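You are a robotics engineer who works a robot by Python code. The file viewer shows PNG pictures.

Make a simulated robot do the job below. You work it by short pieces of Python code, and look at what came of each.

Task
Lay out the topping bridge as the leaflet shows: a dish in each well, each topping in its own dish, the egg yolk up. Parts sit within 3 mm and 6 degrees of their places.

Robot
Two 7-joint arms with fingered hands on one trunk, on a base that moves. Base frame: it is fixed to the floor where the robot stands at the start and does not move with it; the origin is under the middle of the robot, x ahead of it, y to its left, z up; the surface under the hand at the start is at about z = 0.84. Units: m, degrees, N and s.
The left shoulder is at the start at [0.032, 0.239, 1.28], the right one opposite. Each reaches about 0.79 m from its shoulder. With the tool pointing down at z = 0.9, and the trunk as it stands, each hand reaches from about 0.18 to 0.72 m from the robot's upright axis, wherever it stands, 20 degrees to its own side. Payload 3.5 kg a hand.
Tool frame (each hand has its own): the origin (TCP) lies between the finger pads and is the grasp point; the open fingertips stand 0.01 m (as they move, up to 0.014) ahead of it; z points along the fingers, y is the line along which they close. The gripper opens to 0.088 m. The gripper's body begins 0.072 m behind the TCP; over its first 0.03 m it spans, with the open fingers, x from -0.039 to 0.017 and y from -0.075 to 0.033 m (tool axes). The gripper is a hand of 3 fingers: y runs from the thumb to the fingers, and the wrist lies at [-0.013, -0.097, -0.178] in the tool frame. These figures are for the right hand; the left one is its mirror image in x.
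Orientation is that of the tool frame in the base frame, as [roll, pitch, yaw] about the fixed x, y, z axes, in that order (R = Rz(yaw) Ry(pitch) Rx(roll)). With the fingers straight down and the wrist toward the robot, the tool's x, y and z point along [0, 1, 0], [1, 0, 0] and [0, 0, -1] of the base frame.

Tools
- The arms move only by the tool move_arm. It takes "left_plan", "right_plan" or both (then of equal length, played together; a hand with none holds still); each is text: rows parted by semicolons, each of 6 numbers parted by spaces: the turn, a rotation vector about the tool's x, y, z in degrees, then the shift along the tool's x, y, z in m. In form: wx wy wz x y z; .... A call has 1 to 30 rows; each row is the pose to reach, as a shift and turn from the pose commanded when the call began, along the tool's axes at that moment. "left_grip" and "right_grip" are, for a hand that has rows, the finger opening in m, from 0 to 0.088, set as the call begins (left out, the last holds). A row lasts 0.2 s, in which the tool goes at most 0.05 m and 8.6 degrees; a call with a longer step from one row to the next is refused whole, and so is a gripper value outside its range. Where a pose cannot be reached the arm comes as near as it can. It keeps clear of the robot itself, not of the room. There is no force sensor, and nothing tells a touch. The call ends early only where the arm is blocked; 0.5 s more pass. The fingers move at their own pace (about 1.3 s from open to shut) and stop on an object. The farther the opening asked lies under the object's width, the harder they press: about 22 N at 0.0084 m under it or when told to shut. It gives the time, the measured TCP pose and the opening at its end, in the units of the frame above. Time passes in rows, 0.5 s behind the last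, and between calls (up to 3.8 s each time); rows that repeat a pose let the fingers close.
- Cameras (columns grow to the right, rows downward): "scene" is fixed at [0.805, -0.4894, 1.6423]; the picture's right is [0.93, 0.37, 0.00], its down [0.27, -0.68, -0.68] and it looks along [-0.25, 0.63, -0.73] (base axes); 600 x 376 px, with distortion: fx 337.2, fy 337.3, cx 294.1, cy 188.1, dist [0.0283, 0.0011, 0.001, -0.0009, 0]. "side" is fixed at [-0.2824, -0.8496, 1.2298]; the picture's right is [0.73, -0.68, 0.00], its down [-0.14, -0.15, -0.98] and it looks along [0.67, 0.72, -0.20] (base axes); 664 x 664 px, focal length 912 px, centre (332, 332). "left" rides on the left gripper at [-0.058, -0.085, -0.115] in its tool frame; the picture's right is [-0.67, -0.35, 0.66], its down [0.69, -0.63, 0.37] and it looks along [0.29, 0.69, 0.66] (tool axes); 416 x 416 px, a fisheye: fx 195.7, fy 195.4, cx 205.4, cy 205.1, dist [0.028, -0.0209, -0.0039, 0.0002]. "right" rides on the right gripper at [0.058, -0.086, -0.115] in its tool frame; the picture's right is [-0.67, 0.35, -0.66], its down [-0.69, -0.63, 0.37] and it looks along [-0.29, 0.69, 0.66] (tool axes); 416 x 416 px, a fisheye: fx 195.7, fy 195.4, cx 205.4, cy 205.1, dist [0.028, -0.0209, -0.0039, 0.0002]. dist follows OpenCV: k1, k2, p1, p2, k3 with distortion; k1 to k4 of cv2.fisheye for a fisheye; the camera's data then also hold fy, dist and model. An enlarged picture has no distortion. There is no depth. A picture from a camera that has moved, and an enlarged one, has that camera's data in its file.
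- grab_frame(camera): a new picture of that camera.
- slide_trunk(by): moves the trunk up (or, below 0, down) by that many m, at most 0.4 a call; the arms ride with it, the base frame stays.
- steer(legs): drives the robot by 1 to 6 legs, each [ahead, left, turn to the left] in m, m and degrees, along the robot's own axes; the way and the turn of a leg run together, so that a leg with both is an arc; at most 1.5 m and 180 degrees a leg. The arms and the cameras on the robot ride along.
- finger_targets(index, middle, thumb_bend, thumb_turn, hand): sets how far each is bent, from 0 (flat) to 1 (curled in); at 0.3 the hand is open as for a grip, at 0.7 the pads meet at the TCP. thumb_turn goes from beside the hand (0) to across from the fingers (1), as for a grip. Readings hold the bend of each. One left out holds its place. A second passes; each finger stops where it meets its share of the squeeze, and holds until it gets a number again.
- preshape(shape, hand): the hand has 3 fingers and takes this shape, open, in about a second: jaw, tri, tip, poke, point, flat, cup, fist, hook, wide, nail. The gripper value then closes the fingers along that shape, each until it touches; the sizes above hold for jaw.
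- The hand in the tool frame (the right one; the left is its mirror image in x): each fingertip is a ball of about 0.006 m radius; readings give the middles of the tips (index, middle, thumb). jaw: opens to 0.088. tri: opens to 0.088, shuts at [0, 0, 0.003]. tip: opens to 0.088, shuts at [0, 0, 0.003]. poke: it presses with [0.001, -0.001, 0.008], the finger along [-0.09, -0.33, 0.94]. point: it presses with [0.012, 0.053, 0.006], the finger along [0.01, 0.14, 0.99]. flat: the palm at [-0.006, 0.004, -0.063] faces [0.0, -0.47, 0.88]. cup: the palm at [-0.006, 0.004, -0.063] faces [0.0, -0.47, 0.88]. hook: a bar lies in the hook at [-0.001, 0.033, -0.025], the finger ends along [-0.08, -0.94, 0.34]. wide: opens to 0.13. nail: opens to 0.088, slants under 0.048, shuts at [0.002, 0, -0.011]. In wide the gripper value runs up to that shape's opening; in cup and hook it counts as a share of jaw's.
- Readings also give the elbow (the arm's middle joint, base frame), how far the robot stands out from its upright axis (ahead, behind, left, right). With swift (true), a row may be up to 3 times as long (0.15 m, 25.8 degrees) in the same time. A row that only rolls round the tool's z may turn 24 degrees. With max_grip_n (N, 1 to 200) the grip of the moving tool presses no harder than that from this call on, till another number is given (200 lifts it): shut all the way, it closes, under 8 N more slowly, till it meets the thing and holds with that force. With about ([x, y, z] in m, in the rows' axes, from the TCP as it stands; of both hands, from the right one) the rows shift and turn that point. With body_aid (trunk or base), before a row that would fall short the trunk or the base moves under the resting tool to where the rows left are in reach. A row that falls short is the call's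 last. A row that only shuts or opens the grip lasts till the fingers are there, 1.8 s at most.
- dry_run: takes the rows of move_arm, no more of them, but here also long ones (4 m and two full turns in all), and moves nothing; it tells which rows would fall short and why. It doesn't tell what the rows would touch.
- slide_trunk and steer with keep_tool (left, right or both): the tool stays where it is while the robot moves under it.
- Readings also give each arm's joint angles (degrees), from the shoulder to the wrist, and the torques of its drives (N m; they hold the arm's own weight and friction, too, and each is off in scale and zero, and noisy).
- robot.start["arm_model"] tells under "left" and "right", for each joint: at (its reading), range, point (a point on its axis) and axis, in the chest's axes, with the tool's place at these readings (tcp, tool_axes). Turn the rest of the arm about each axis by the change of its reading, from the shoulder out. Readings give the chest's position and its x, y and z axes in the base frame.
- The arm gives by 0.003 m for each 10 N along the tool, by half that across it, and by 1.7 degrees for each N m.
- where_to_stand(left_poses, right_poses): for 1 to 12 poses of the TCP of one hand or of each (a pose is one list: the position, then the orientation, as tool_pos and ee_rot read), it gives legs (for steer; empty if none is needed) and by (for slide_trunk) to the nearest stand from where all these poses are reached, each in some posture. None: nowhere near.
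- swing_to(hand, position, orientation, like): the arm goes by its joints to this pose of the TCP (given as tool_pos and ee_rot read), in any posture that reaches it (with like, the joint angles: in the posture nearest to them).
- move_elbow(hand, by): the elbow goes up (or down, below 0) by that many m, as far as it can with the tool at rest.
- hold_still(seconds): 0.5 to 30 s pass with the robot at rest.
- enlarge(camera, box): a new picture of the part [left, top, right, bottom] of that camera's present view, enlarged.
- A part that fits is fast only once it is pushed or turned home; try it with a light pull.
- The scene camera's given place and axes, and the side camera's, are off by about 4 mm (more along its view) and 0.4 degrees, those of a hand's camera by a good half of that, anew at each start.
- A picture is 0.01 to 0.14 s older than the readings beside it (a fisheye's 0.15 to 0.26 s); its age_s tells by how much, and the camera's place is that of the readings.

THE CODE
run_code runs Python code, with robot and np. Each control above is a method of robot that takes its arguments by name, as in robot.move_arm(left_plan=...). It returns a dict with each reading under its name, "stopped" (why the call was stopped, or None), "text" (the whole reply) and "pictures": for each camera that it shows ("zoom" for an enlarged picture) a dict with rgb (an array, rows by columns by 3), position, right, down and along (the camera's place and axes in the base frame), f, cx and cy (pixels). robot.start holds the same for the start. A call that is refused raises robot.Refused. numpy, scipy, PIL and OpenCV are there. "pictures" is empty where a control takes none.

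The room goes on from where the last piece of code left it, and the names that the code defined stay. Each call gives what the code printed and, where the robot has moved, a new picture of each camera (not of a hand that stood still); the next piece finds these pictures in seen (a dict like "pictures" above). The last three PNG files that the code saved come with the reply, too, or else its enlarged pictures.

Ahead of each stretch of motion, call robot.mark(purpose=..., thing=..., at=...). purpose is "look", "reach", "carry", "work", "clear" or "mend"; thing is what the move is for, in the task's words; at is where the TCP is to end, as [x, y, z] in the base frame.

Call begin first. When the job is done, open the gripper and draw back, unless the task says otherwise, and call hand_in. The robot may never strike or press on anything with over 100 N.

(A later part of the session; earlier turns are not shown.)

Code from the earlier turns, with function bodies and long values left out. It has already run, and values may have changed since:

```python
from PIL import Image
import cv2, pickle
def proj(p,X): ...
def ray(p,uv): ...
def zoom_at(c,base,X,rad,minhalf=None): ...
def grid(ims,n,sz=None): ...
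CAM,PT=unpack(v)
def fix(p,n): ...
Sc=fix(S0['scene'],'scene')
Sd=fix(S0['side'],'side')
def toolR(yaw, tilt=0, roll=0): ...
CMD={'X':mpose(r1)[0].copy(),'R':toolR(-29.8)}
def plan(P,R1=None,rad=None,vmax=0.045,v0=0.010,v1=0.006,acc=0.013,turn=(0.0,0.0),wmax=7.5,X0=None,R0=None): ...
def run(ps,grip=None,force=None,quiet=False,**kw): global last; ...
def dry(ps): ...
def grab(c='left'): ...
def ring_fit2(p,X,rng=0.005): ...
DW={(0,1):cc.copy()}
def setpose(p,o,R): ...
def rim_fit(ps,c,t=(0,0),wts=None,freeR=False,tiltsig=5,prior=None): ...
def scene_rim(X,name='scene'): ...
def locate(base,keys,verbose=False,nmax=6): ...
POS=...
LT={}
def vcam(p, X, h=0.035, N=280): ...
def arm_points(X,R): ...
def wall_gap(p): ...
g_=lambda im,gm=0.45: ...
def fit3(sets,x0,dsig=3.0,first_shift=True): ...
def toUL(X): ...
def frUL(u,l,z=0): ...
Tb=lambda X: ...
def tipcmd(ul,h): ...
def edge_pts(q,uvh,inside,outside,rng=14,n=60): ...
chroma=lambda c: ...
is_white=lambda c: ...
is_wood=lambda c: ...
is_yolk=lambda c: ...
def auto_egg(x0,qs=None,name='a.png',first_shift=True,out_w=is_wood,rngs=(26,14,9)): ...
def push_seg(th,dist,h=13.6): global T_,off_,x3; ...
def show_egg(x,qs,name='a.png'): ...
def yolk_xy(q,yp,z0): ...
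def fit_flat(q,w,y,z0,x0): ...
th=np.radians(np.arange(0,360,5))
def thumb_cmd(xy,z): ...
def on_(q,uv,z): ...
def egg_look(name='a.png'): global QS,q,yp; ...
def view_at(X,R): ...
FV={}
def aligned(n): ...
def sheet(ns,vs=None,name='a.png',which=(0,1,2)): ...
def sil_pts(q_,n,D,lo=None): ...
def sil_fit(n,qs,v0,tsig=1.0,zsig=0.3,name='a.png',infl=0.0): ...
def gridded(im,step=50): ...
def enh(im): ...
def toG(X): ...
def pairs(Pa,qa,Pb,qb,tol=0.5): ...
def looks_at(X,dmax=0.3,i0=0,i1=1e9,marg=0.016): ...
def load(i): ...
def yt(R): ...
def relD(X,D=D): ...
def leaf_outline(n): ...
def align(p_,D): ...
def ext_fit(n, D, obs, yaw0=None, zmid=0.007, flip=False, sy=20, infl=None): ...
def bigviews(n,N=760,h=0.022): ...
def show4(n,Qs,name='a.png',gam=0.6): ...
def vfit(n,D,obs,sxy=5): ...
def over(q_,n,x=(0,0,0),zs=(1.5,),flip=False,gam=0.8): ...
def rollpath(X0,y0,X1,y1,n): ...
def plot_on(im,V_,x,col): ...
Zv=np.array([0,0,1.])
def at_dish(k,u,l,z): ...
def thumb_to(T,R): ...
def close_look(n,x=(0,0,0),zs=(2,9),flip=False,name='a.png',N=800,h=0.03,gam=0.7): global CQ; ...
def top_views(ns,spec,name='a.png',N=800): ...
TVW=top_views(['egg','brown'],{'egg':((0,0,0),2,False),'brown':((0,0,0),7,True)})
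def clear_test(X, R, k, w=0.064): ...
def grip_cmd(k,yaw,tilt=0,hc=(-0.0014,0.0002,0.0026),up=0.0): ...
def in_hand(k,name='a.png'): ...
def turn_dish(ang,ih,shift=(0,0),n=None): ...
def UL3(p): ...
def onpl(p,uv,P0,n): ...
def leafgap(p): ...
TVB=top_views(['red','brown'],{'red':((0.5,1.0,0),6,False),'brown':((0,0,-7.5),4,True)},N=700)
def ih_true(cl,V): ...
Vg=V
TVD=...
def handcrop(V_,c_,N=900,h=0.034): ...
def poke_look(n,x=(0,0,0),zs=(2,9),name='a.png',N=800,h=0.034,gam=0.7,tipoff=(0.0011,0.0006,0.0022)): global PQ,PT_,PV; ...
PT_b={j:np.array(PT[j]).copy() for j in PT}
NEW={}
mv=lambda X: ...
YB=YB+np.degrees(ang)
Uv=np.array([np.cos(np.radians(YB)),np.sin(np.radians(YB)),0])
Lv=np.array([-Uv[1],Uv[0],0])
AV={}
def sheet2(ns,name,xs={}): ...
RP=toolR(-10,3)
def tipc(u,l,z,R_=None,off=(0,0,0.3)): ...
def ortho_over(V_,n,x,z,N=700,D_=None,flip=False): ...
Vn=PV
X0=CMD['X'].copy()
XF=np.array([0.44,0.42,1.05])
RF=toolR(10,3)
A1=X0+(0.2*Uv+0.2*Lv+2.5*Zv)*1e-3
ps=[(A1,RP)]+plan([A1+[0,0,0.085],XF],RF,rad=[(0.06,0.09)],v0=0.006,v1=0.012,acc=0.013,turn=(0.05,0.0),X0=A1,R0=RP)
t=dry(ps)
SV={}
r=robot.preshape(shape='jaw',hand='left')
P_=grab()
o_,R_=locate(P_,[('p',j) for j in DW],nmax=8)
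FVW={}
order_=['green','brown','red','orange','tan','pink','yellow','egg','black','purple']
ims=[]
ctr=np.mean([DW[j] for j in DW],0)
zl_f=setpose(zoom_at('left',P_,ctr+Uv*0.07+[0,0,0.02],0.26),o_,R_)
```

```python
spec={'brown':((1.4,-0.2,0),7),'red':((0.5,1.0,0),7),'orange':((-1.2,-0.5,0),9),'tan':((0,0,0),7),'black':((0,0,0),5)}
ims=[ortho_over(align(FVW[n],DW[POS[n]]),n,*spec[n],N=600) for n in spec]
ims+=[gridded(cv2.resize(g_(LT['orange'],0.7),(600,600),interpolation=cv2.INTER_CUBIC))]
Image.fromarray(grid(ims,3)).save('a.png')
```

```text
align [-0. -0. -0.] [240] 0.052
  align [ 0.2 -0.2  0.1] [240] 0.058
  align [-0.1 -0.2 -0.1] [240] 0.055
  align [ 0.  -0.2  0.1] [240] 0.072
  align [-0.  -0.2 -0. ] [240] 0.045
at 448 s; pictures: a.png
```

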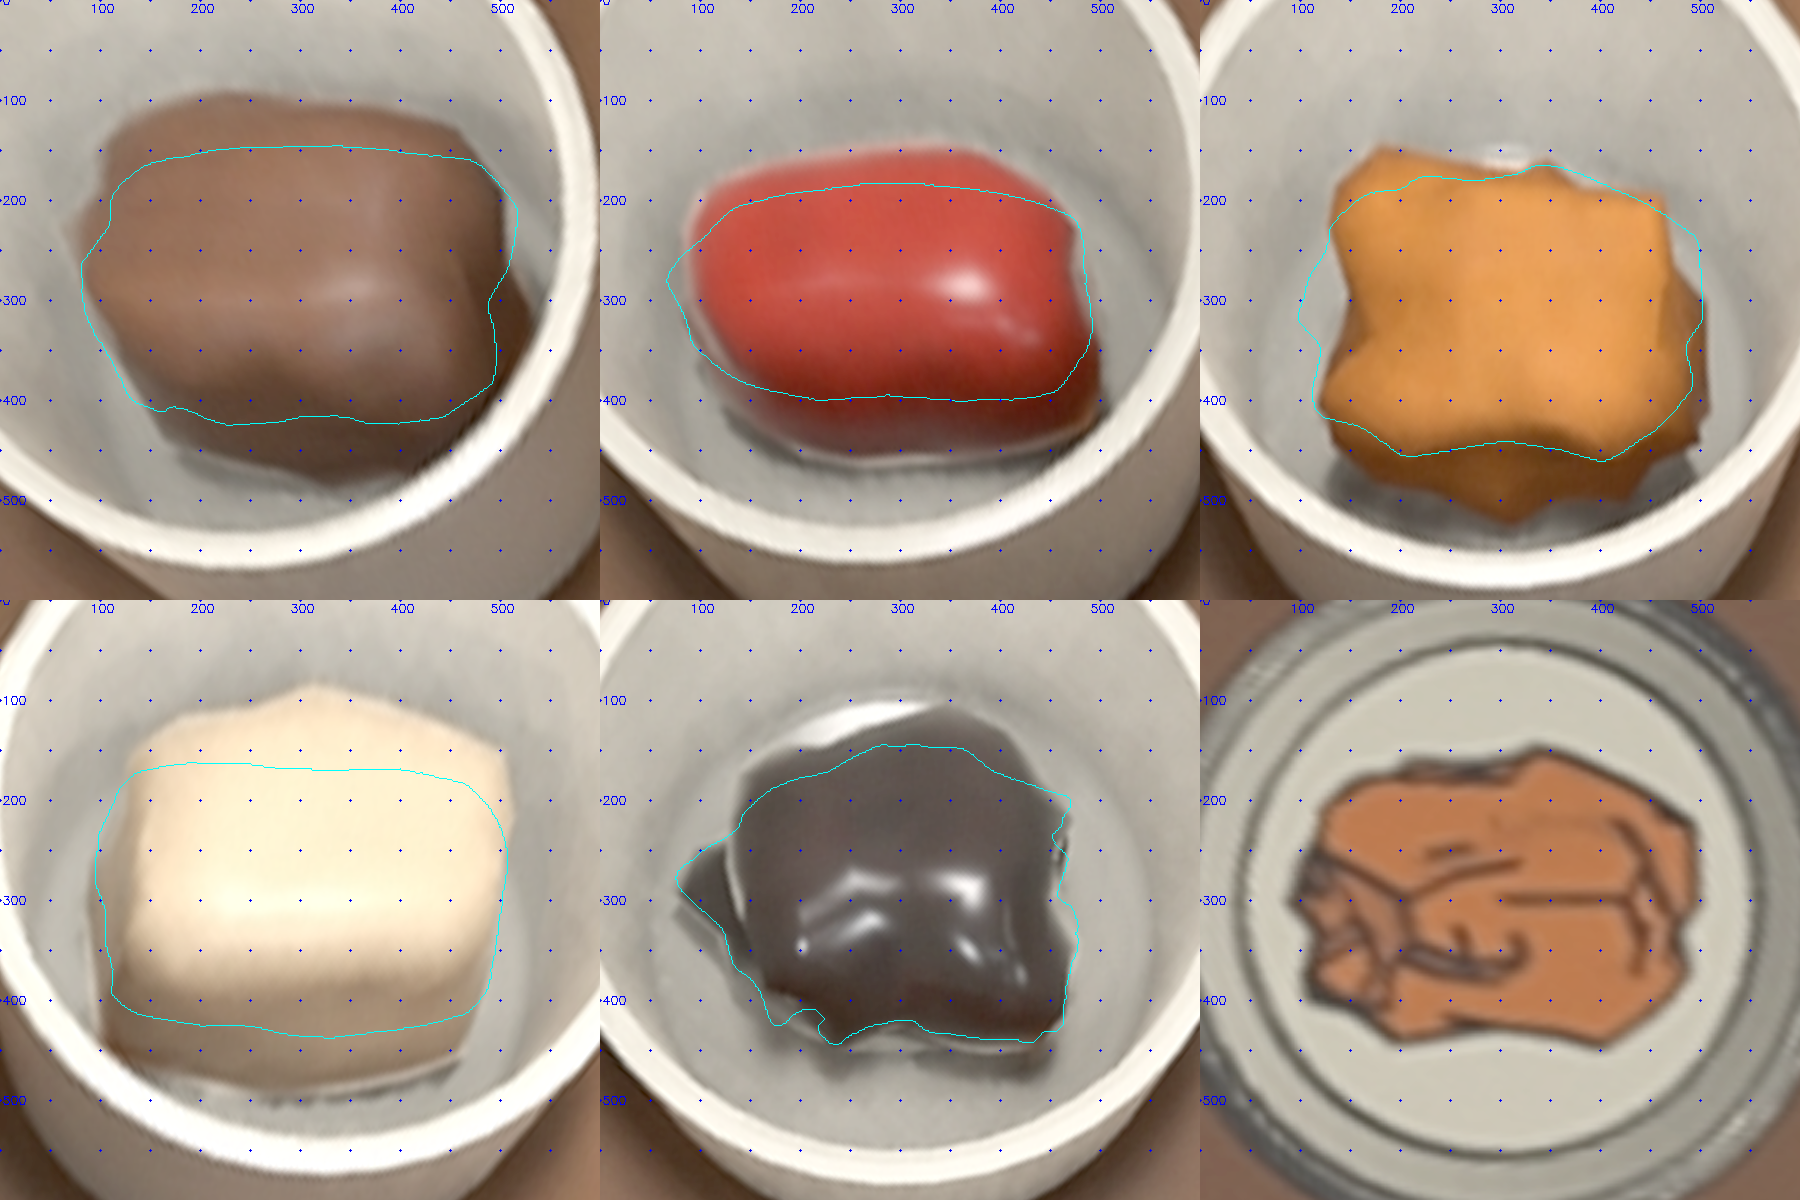

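```python
YB_old=8.146820109130731
D1=np.array([0.5722,0.5342,0.8968])
def dish_in(V_,guess):
    c,s=ring_fit2(V_,guess,0.006); c_,t_,inf=rim_fit([V_],c); return c_
views=[]  # name, view, dish centre, bridge yaw, epoch
D3=DW[(3,1)].copy()
cand=[('TVW',TVW['brown'],D1,YB_old,0,False),('TVB',TVB['brown'],D1,YB_old,0,False),('Vg',Vg,D1+[-0.0012,0.0012,0],YB_old,0,True),('FVs',FV['brown'][1],D1,YB_old,0,False),
      ('TVD',TVD['brown'],PT_b[('w',(3,1))]+[-0.0025,0,0.0378],YB_old,1,True),('AVh',AV['brown'][0],NEW[(3,1)][0],YB,1,False),('AVs',AV['brown'][1],NEW[(3,1)][0],YB,1,False),
      ('Vn',Vn,D3,YB,2,True),('FVW',FVW['brown'],D3,YB,2,True),('SV',SV['brown'],D3,YB,2,False)]
ims=[]
for nm,V_,D_,yb,ep,refit in cand:
    if refit: D_=dish_in(V_,D_)
    q_=vcam(V_,D_-[0,0,0.007],0.03,480); im=q_['rgb'].astype(float); sm=cv2.GaussianBlur(im,(0,0),1.0)
    chroma_=(sm[...,0]-sm[...,2])/(sm.sum(2)+1e-6)*3; 
    ctr_=chroma_[200:260,210:270].mean(); 
    rim=proj(q_,D_+0.0258*np.c_[np.cos(th),np.sin(th),0*th]); ins=np.zeros((480,480),np.uint8); cv2.fillPoly(ins,[rim.round().astype(np.int32)],1)
    bg=np.median(chroma_[(ins>0)&(sm.mean(2)>np.percentile(sm.mean(2)[ins>0],65))])
    m=((chroma_>bg+0.5*(ctr_-bg))&(ins>0)).astype(np.uint8); m=cv2.morphologyEx(m,cv2.MORPH_OPEN,np.ones((5,5),np.uint8))
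    c1=max(cv2.findContours(m,cv2.RETR_EXTERNAL,cv2.CHAIN_APPROX_NONE)[0],key=len)[:,0]
    views.append(dict(nm=nm,q=q_,D=D_,yb=yb,ep=ep,c=c1,ins=ins))
    o=g_(q_['rgb'],0.7).copy(); 
    for u in c1[::4]: cv2.circle(o,(int(u[0]),int(u[1])),1,(0,255,255),-1)
    cv2.putText(o,nm,(5,470),0,0.8,(255,0,0),2); ims.append(gridded(o))
Image.fromarray(grid(ims+[0*ims[0]]*2,4)).save('a.png')
```

```text
at 448 s; pictures: a.png
```

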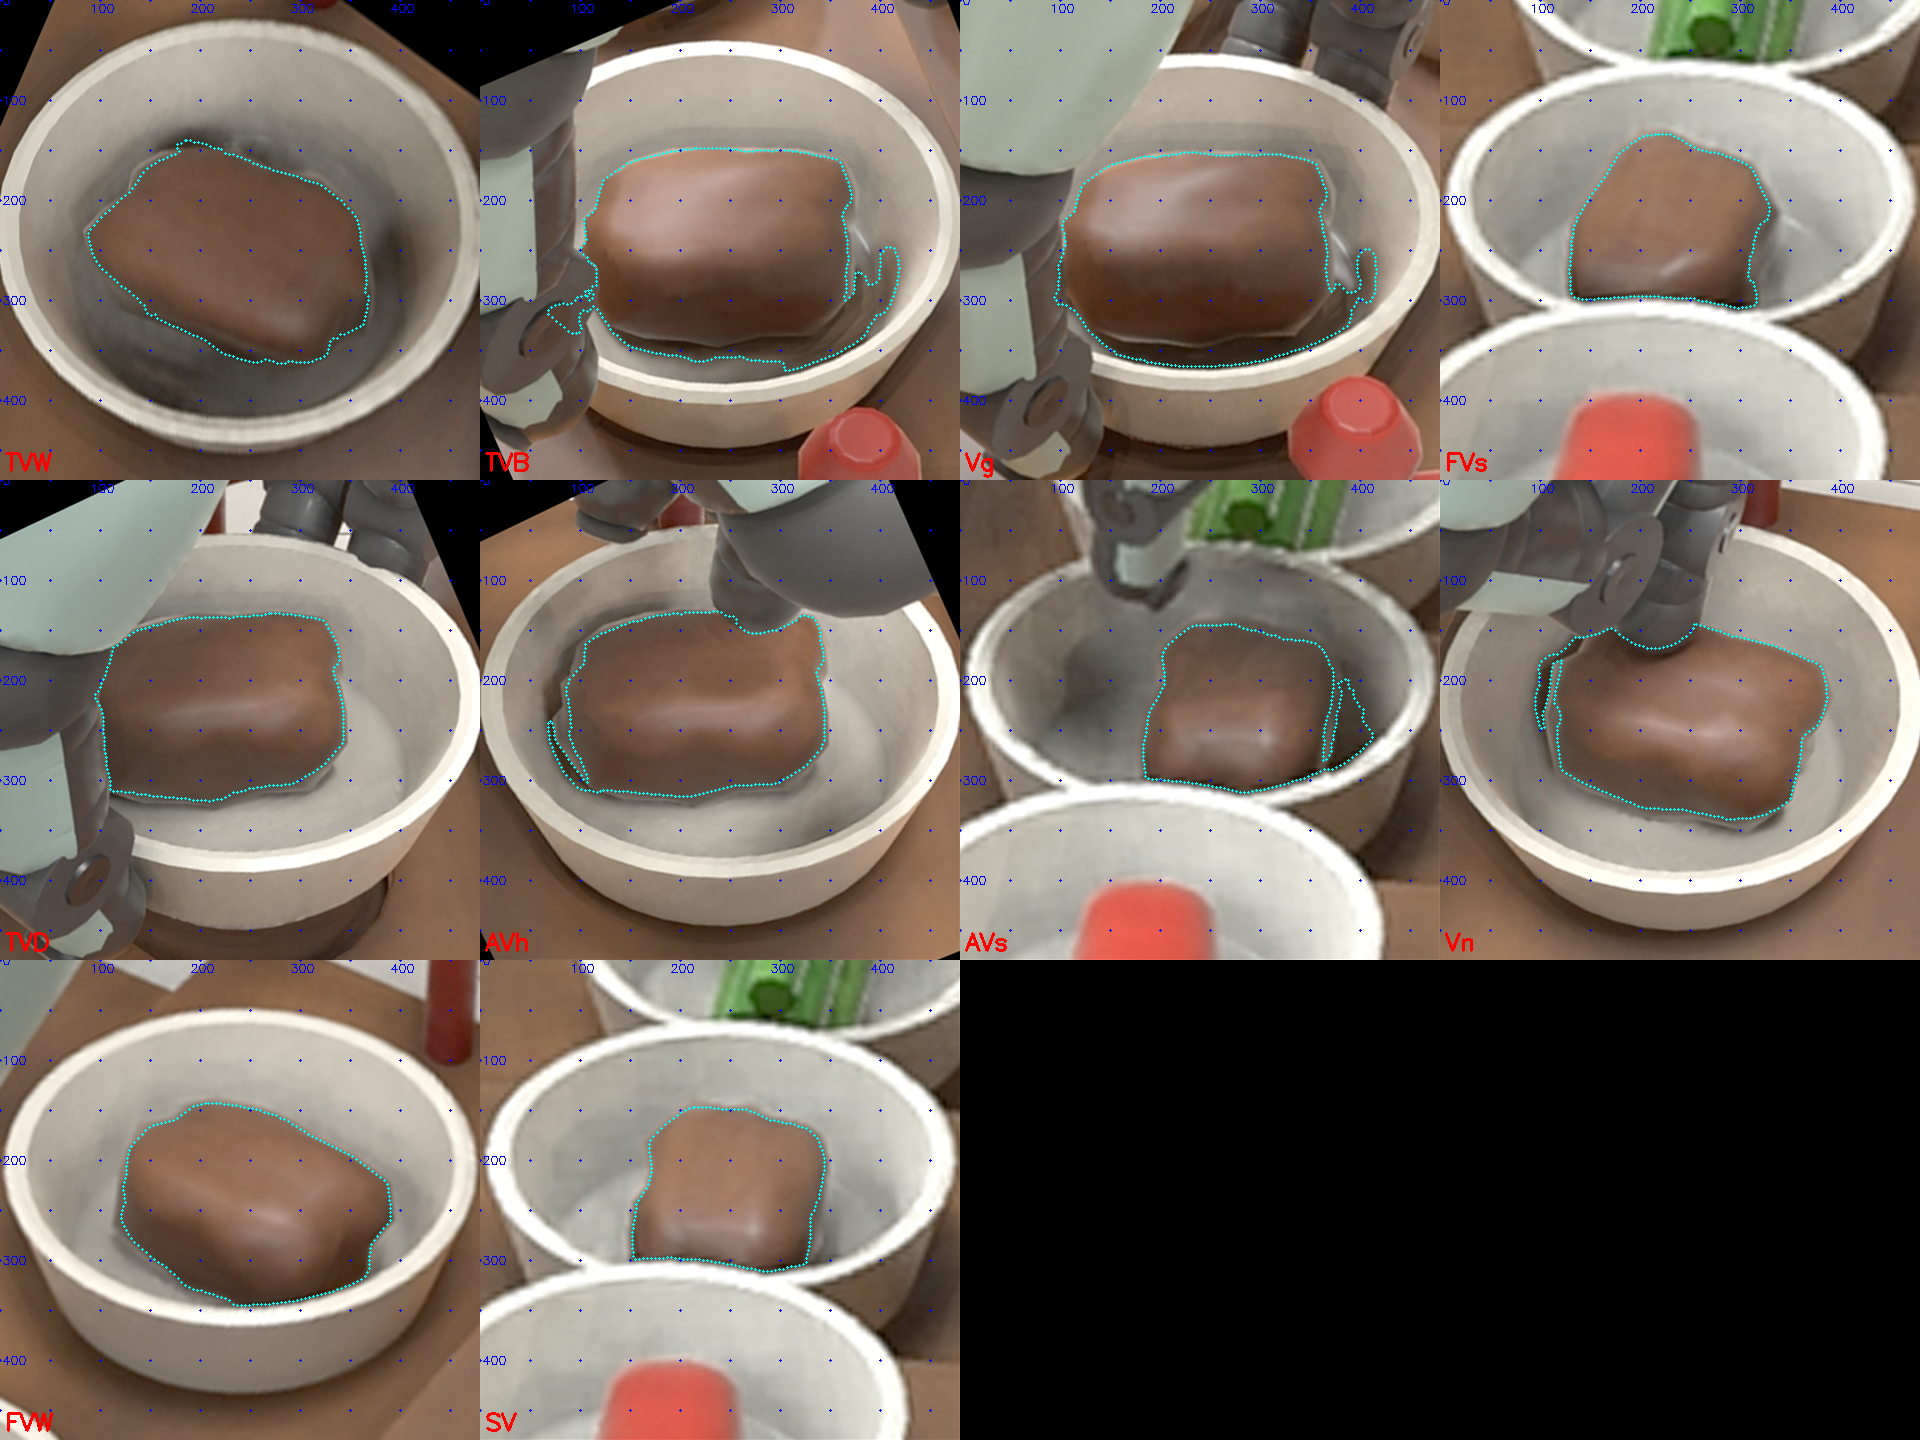

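```python
EX={'TVW':[(165,130,235,156)],'TVB':[(0,240,135,480),(0,290,480,480),(370,230,480,480)],'Vg':[(0,215,118,480),(0,275,480,480),(372,230,480,480)],
    'FVs':[(0,288,480,480)],'TVD':[(0,0,125,480)],'AVh':[(228,0,325,160),(0,200,112,320)],'AVs':[(0,288,480,480),(358,195,480,480)],
    'Vn':[(0,0,262,178),(0,0,128,262)],'FVW':[(228,312,480,480)],'SV':[(0,290,480,480)]}
ADD={'TVB':[(155,337),(200,342),(242,346),(285,338),(325,335),(350,315),(366,297)],'Vg':[(150,327),(190,335),(235,339),(280,335),(335,335),(355,312),(370,290)]}
RAYS=[]
for v_ in views:
    c1=v_['c'][::5].astype(float); ok=np.ones(len(c1),bool)
    for x0,y0,x1,y1 in EX[v_['nm']]: ok&=~((c1[:,0]>=x0)&(c1[:,0]<=x1)&(c1[:,1]>=y0)&(c1[:,1]<=y1))
    c1=c1[ok]; cen=v_['c'].mean(0); c1=c1+(c1-cen)/np.linalg.norm(c1-cen,axis=1)[:,None]*1.8
    if v_['nm'] in ADD: c1=np.vstack([c1,ADD[v_['nm']]])
    a=np.radians(v_['yb']); M=np.array([[np.cos(a),np.sin(a),0],[-np.sin(a),np.cos(a),0],[0,0,1]])
    RAYS.append((v_['nm'],v_['ep'],M@(v_['q']['position']-v_['D'])*1e3+[0,0,15.3-7.0],ray(v_['q'],c1)@M.T))
Lo=leaf_outline('brown')[::6]; Lo=Lo*(1-0.45/np.linalg.norm(Lo,axis=1))[:,None]
NB=260; ii=np.arange(NB)+0.5; zz_=1-2*ii/NB; ph=np.pi*(1+5**0.5)*ii; CEN=np.c_[np.sqrt(1-zz_**2)*np.cos(ph),np.sqrt(1-zz_**2)*np.sin(ph),zz_]
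AX=np.array([11.3,17.0,7.0]); tt_=np.arange(-22,22.1,0.75)
def basis(P,wd):
    n_=P/AX; n_=n_/np.linalg.norm(n_,axis=-1,keepdims=True); B=np.exp((n_@CEN.T-1)/wd**2); return B/np.sqrt((B**2).sum(-1,keepdims=True))
def sdist(P,pw):
    r_=np.linalg.norm(P,axis=-1); g=(np.abs(P/AX)**pw).sum(-1)**(1/pw); return r_-r_/g
def fit_shape(use,wd=0.25,sig=1.3,pw=3.5,y0=0,fixyaw=None):
    pose=np.array([[0,0,172.5],[4.2,3.3,0],[1.4,-0.2,y0]],float); w=np.zeros(NB)
    if fixyaw is not None: pose[2,2]=fixyaw
    for it in range(14):
        J=[];Rz=[];W=[]
        sets=[(nm,ep,o,d) for nm,ep,o,d in RAYS if nm in use]+[('leaf',-1,None,None)]
        for nm,ep,o,d in sets:
            if ep<0: P=np.concatenate([np.repeat(Lo[:,None],len(tt_),1),np.tile(tt_[None,:,None]/3,(len(Lo),1,1))],2)
            else:
                a=np.radians(pose[ep,2]); M=np.array([[np.cos(a),np.sin(a),0],[-np.sin(a),np.cos(a),0],[0,0,1]])
                oo=M@(o-[pose[ep,0],pose[ep,1],0]); dd=d@M.T; t0=-(dd@oo); P=oo+(t0[:,None]+tt_)[...,None]*dd[:,None]
            F=lambda P: sdist(P,pw)-basis(P,wd)@w
            f=F(P); Pm=P[np.arange(len(P)),f.argmin(1)]; f0=f.min(1)
            G=np.stack([(F(Pm+e_*0.05)-F(Pm-e_*0.05))/0.1 for e_ in np.eye(3)],1); gn=np.linalg.norm(G,axis=1)
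            Jr=np.zeros((len(Pm),NB+9)); Jr[:,:NB]=-basis(Pm,wd)
            if ep>=0:
                Jr[:,NB+3*ep:NB+3*ep+2]=-(G@M)[:,:2]; Jr[:,NB+3*ep+2]=np.radians(1)*(G[:,0]*Pm[:,1]-G[:,1]*Pm[:,0])
            J.append(Jr/gn[:,None]); Rz.append(f0/gn); W.append(np.full(len(f0),1/0.45))
        J=np.vstack(J); Rz=np.concatenate(Rz); W=np.concatenate(W)/np.sqrt(np.sqrt(1+(Rz/0.3)**2))
        Hh=(J*W[:,None]).T@(J*W[:,None])+np.diag(np.r_[np.full(NB,1/sig**2),np.full(9,1e-4)]); gg=J.T@(W**2*Rz)+np.r_[w/sig**2,np.zeros(9)]
        if fixyaw is not None: Hh[-1,-1]+=1e6
        dx=-np.linalg.solve(Hh,gg)*(0.8 if it>3 else 1); w+=dx[:NB]; pose+=dx[NB:].reshape(3,3)
    sd=np.sqrt(np.diag(np.linalg.inv(Hh)))[NB:].reshape(3,3)
    print(pose.round(1).tolist(),'sd',sd[2].round(2),'rms',np.sqrt((Rz**2).mean()).round(3),'cost',round(float(((W*Rz)**2).sum()+(w**2).sum()/sig**2),1)); return pose
allv=[v_['nm'] for v_ in views]
for wd,pw,y0 in ((0.25,3.5,0),(0.25,3.5,-6),(0.2,3,0),(0.3,4,0)): fit_shape(allv,wd,pw=pw,y0=y0)
fit_shape([n_ for n_ in allv if n_!='Vn']); fit_shape([n_ for n_ in allv if n_ not in('FVs',)])
```

```text
[[-1.4, 0.1, 170.4], [4.9, 2.4, 1.1], [1.4, -0.1, -0.3]] sd [0.09 0.12 0.78] rms 0.322 cost 314.7
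[[-1.4, 0.1, 170.4], [4.9, 2.4, 1.2], [1.4, -0.1, -0.3]] sd [0.09 0.13 0.79] rms 0.324 cost 320.8
[[-1.4, 0.2, 170.1], [4.9, 2.3, 0.9], [1.4, -0.0, -0.3]] sd [0.1  0.13 0.8 ] rms 0.311 cost 292.1
[[-1.4, 0.2, 170.2], [4.8, 2.3, 0.8], [1.4, -0.1, -0.9]] sd [0.1  0.13 0.75] rms 0.347 cost 351.3
[[-1.4, 0.2, 170.1], [4.9, 2.2, 0.9], [1.3, -0.1, -1.4]] sd [0.1  0.15 0.88] rms 0.311 cost 275.2
[[-1.5, 0.2, 168.9], [5.0, 2.4, 0.6], [1.4, -0.1, -0.8]] sd [0.1  0.13 0.79] rms 0.305 cost 268.8
at 448 s; pictures: none, as the robot has not moved
```

Request:
hand_in()

```text
Handed in.
```

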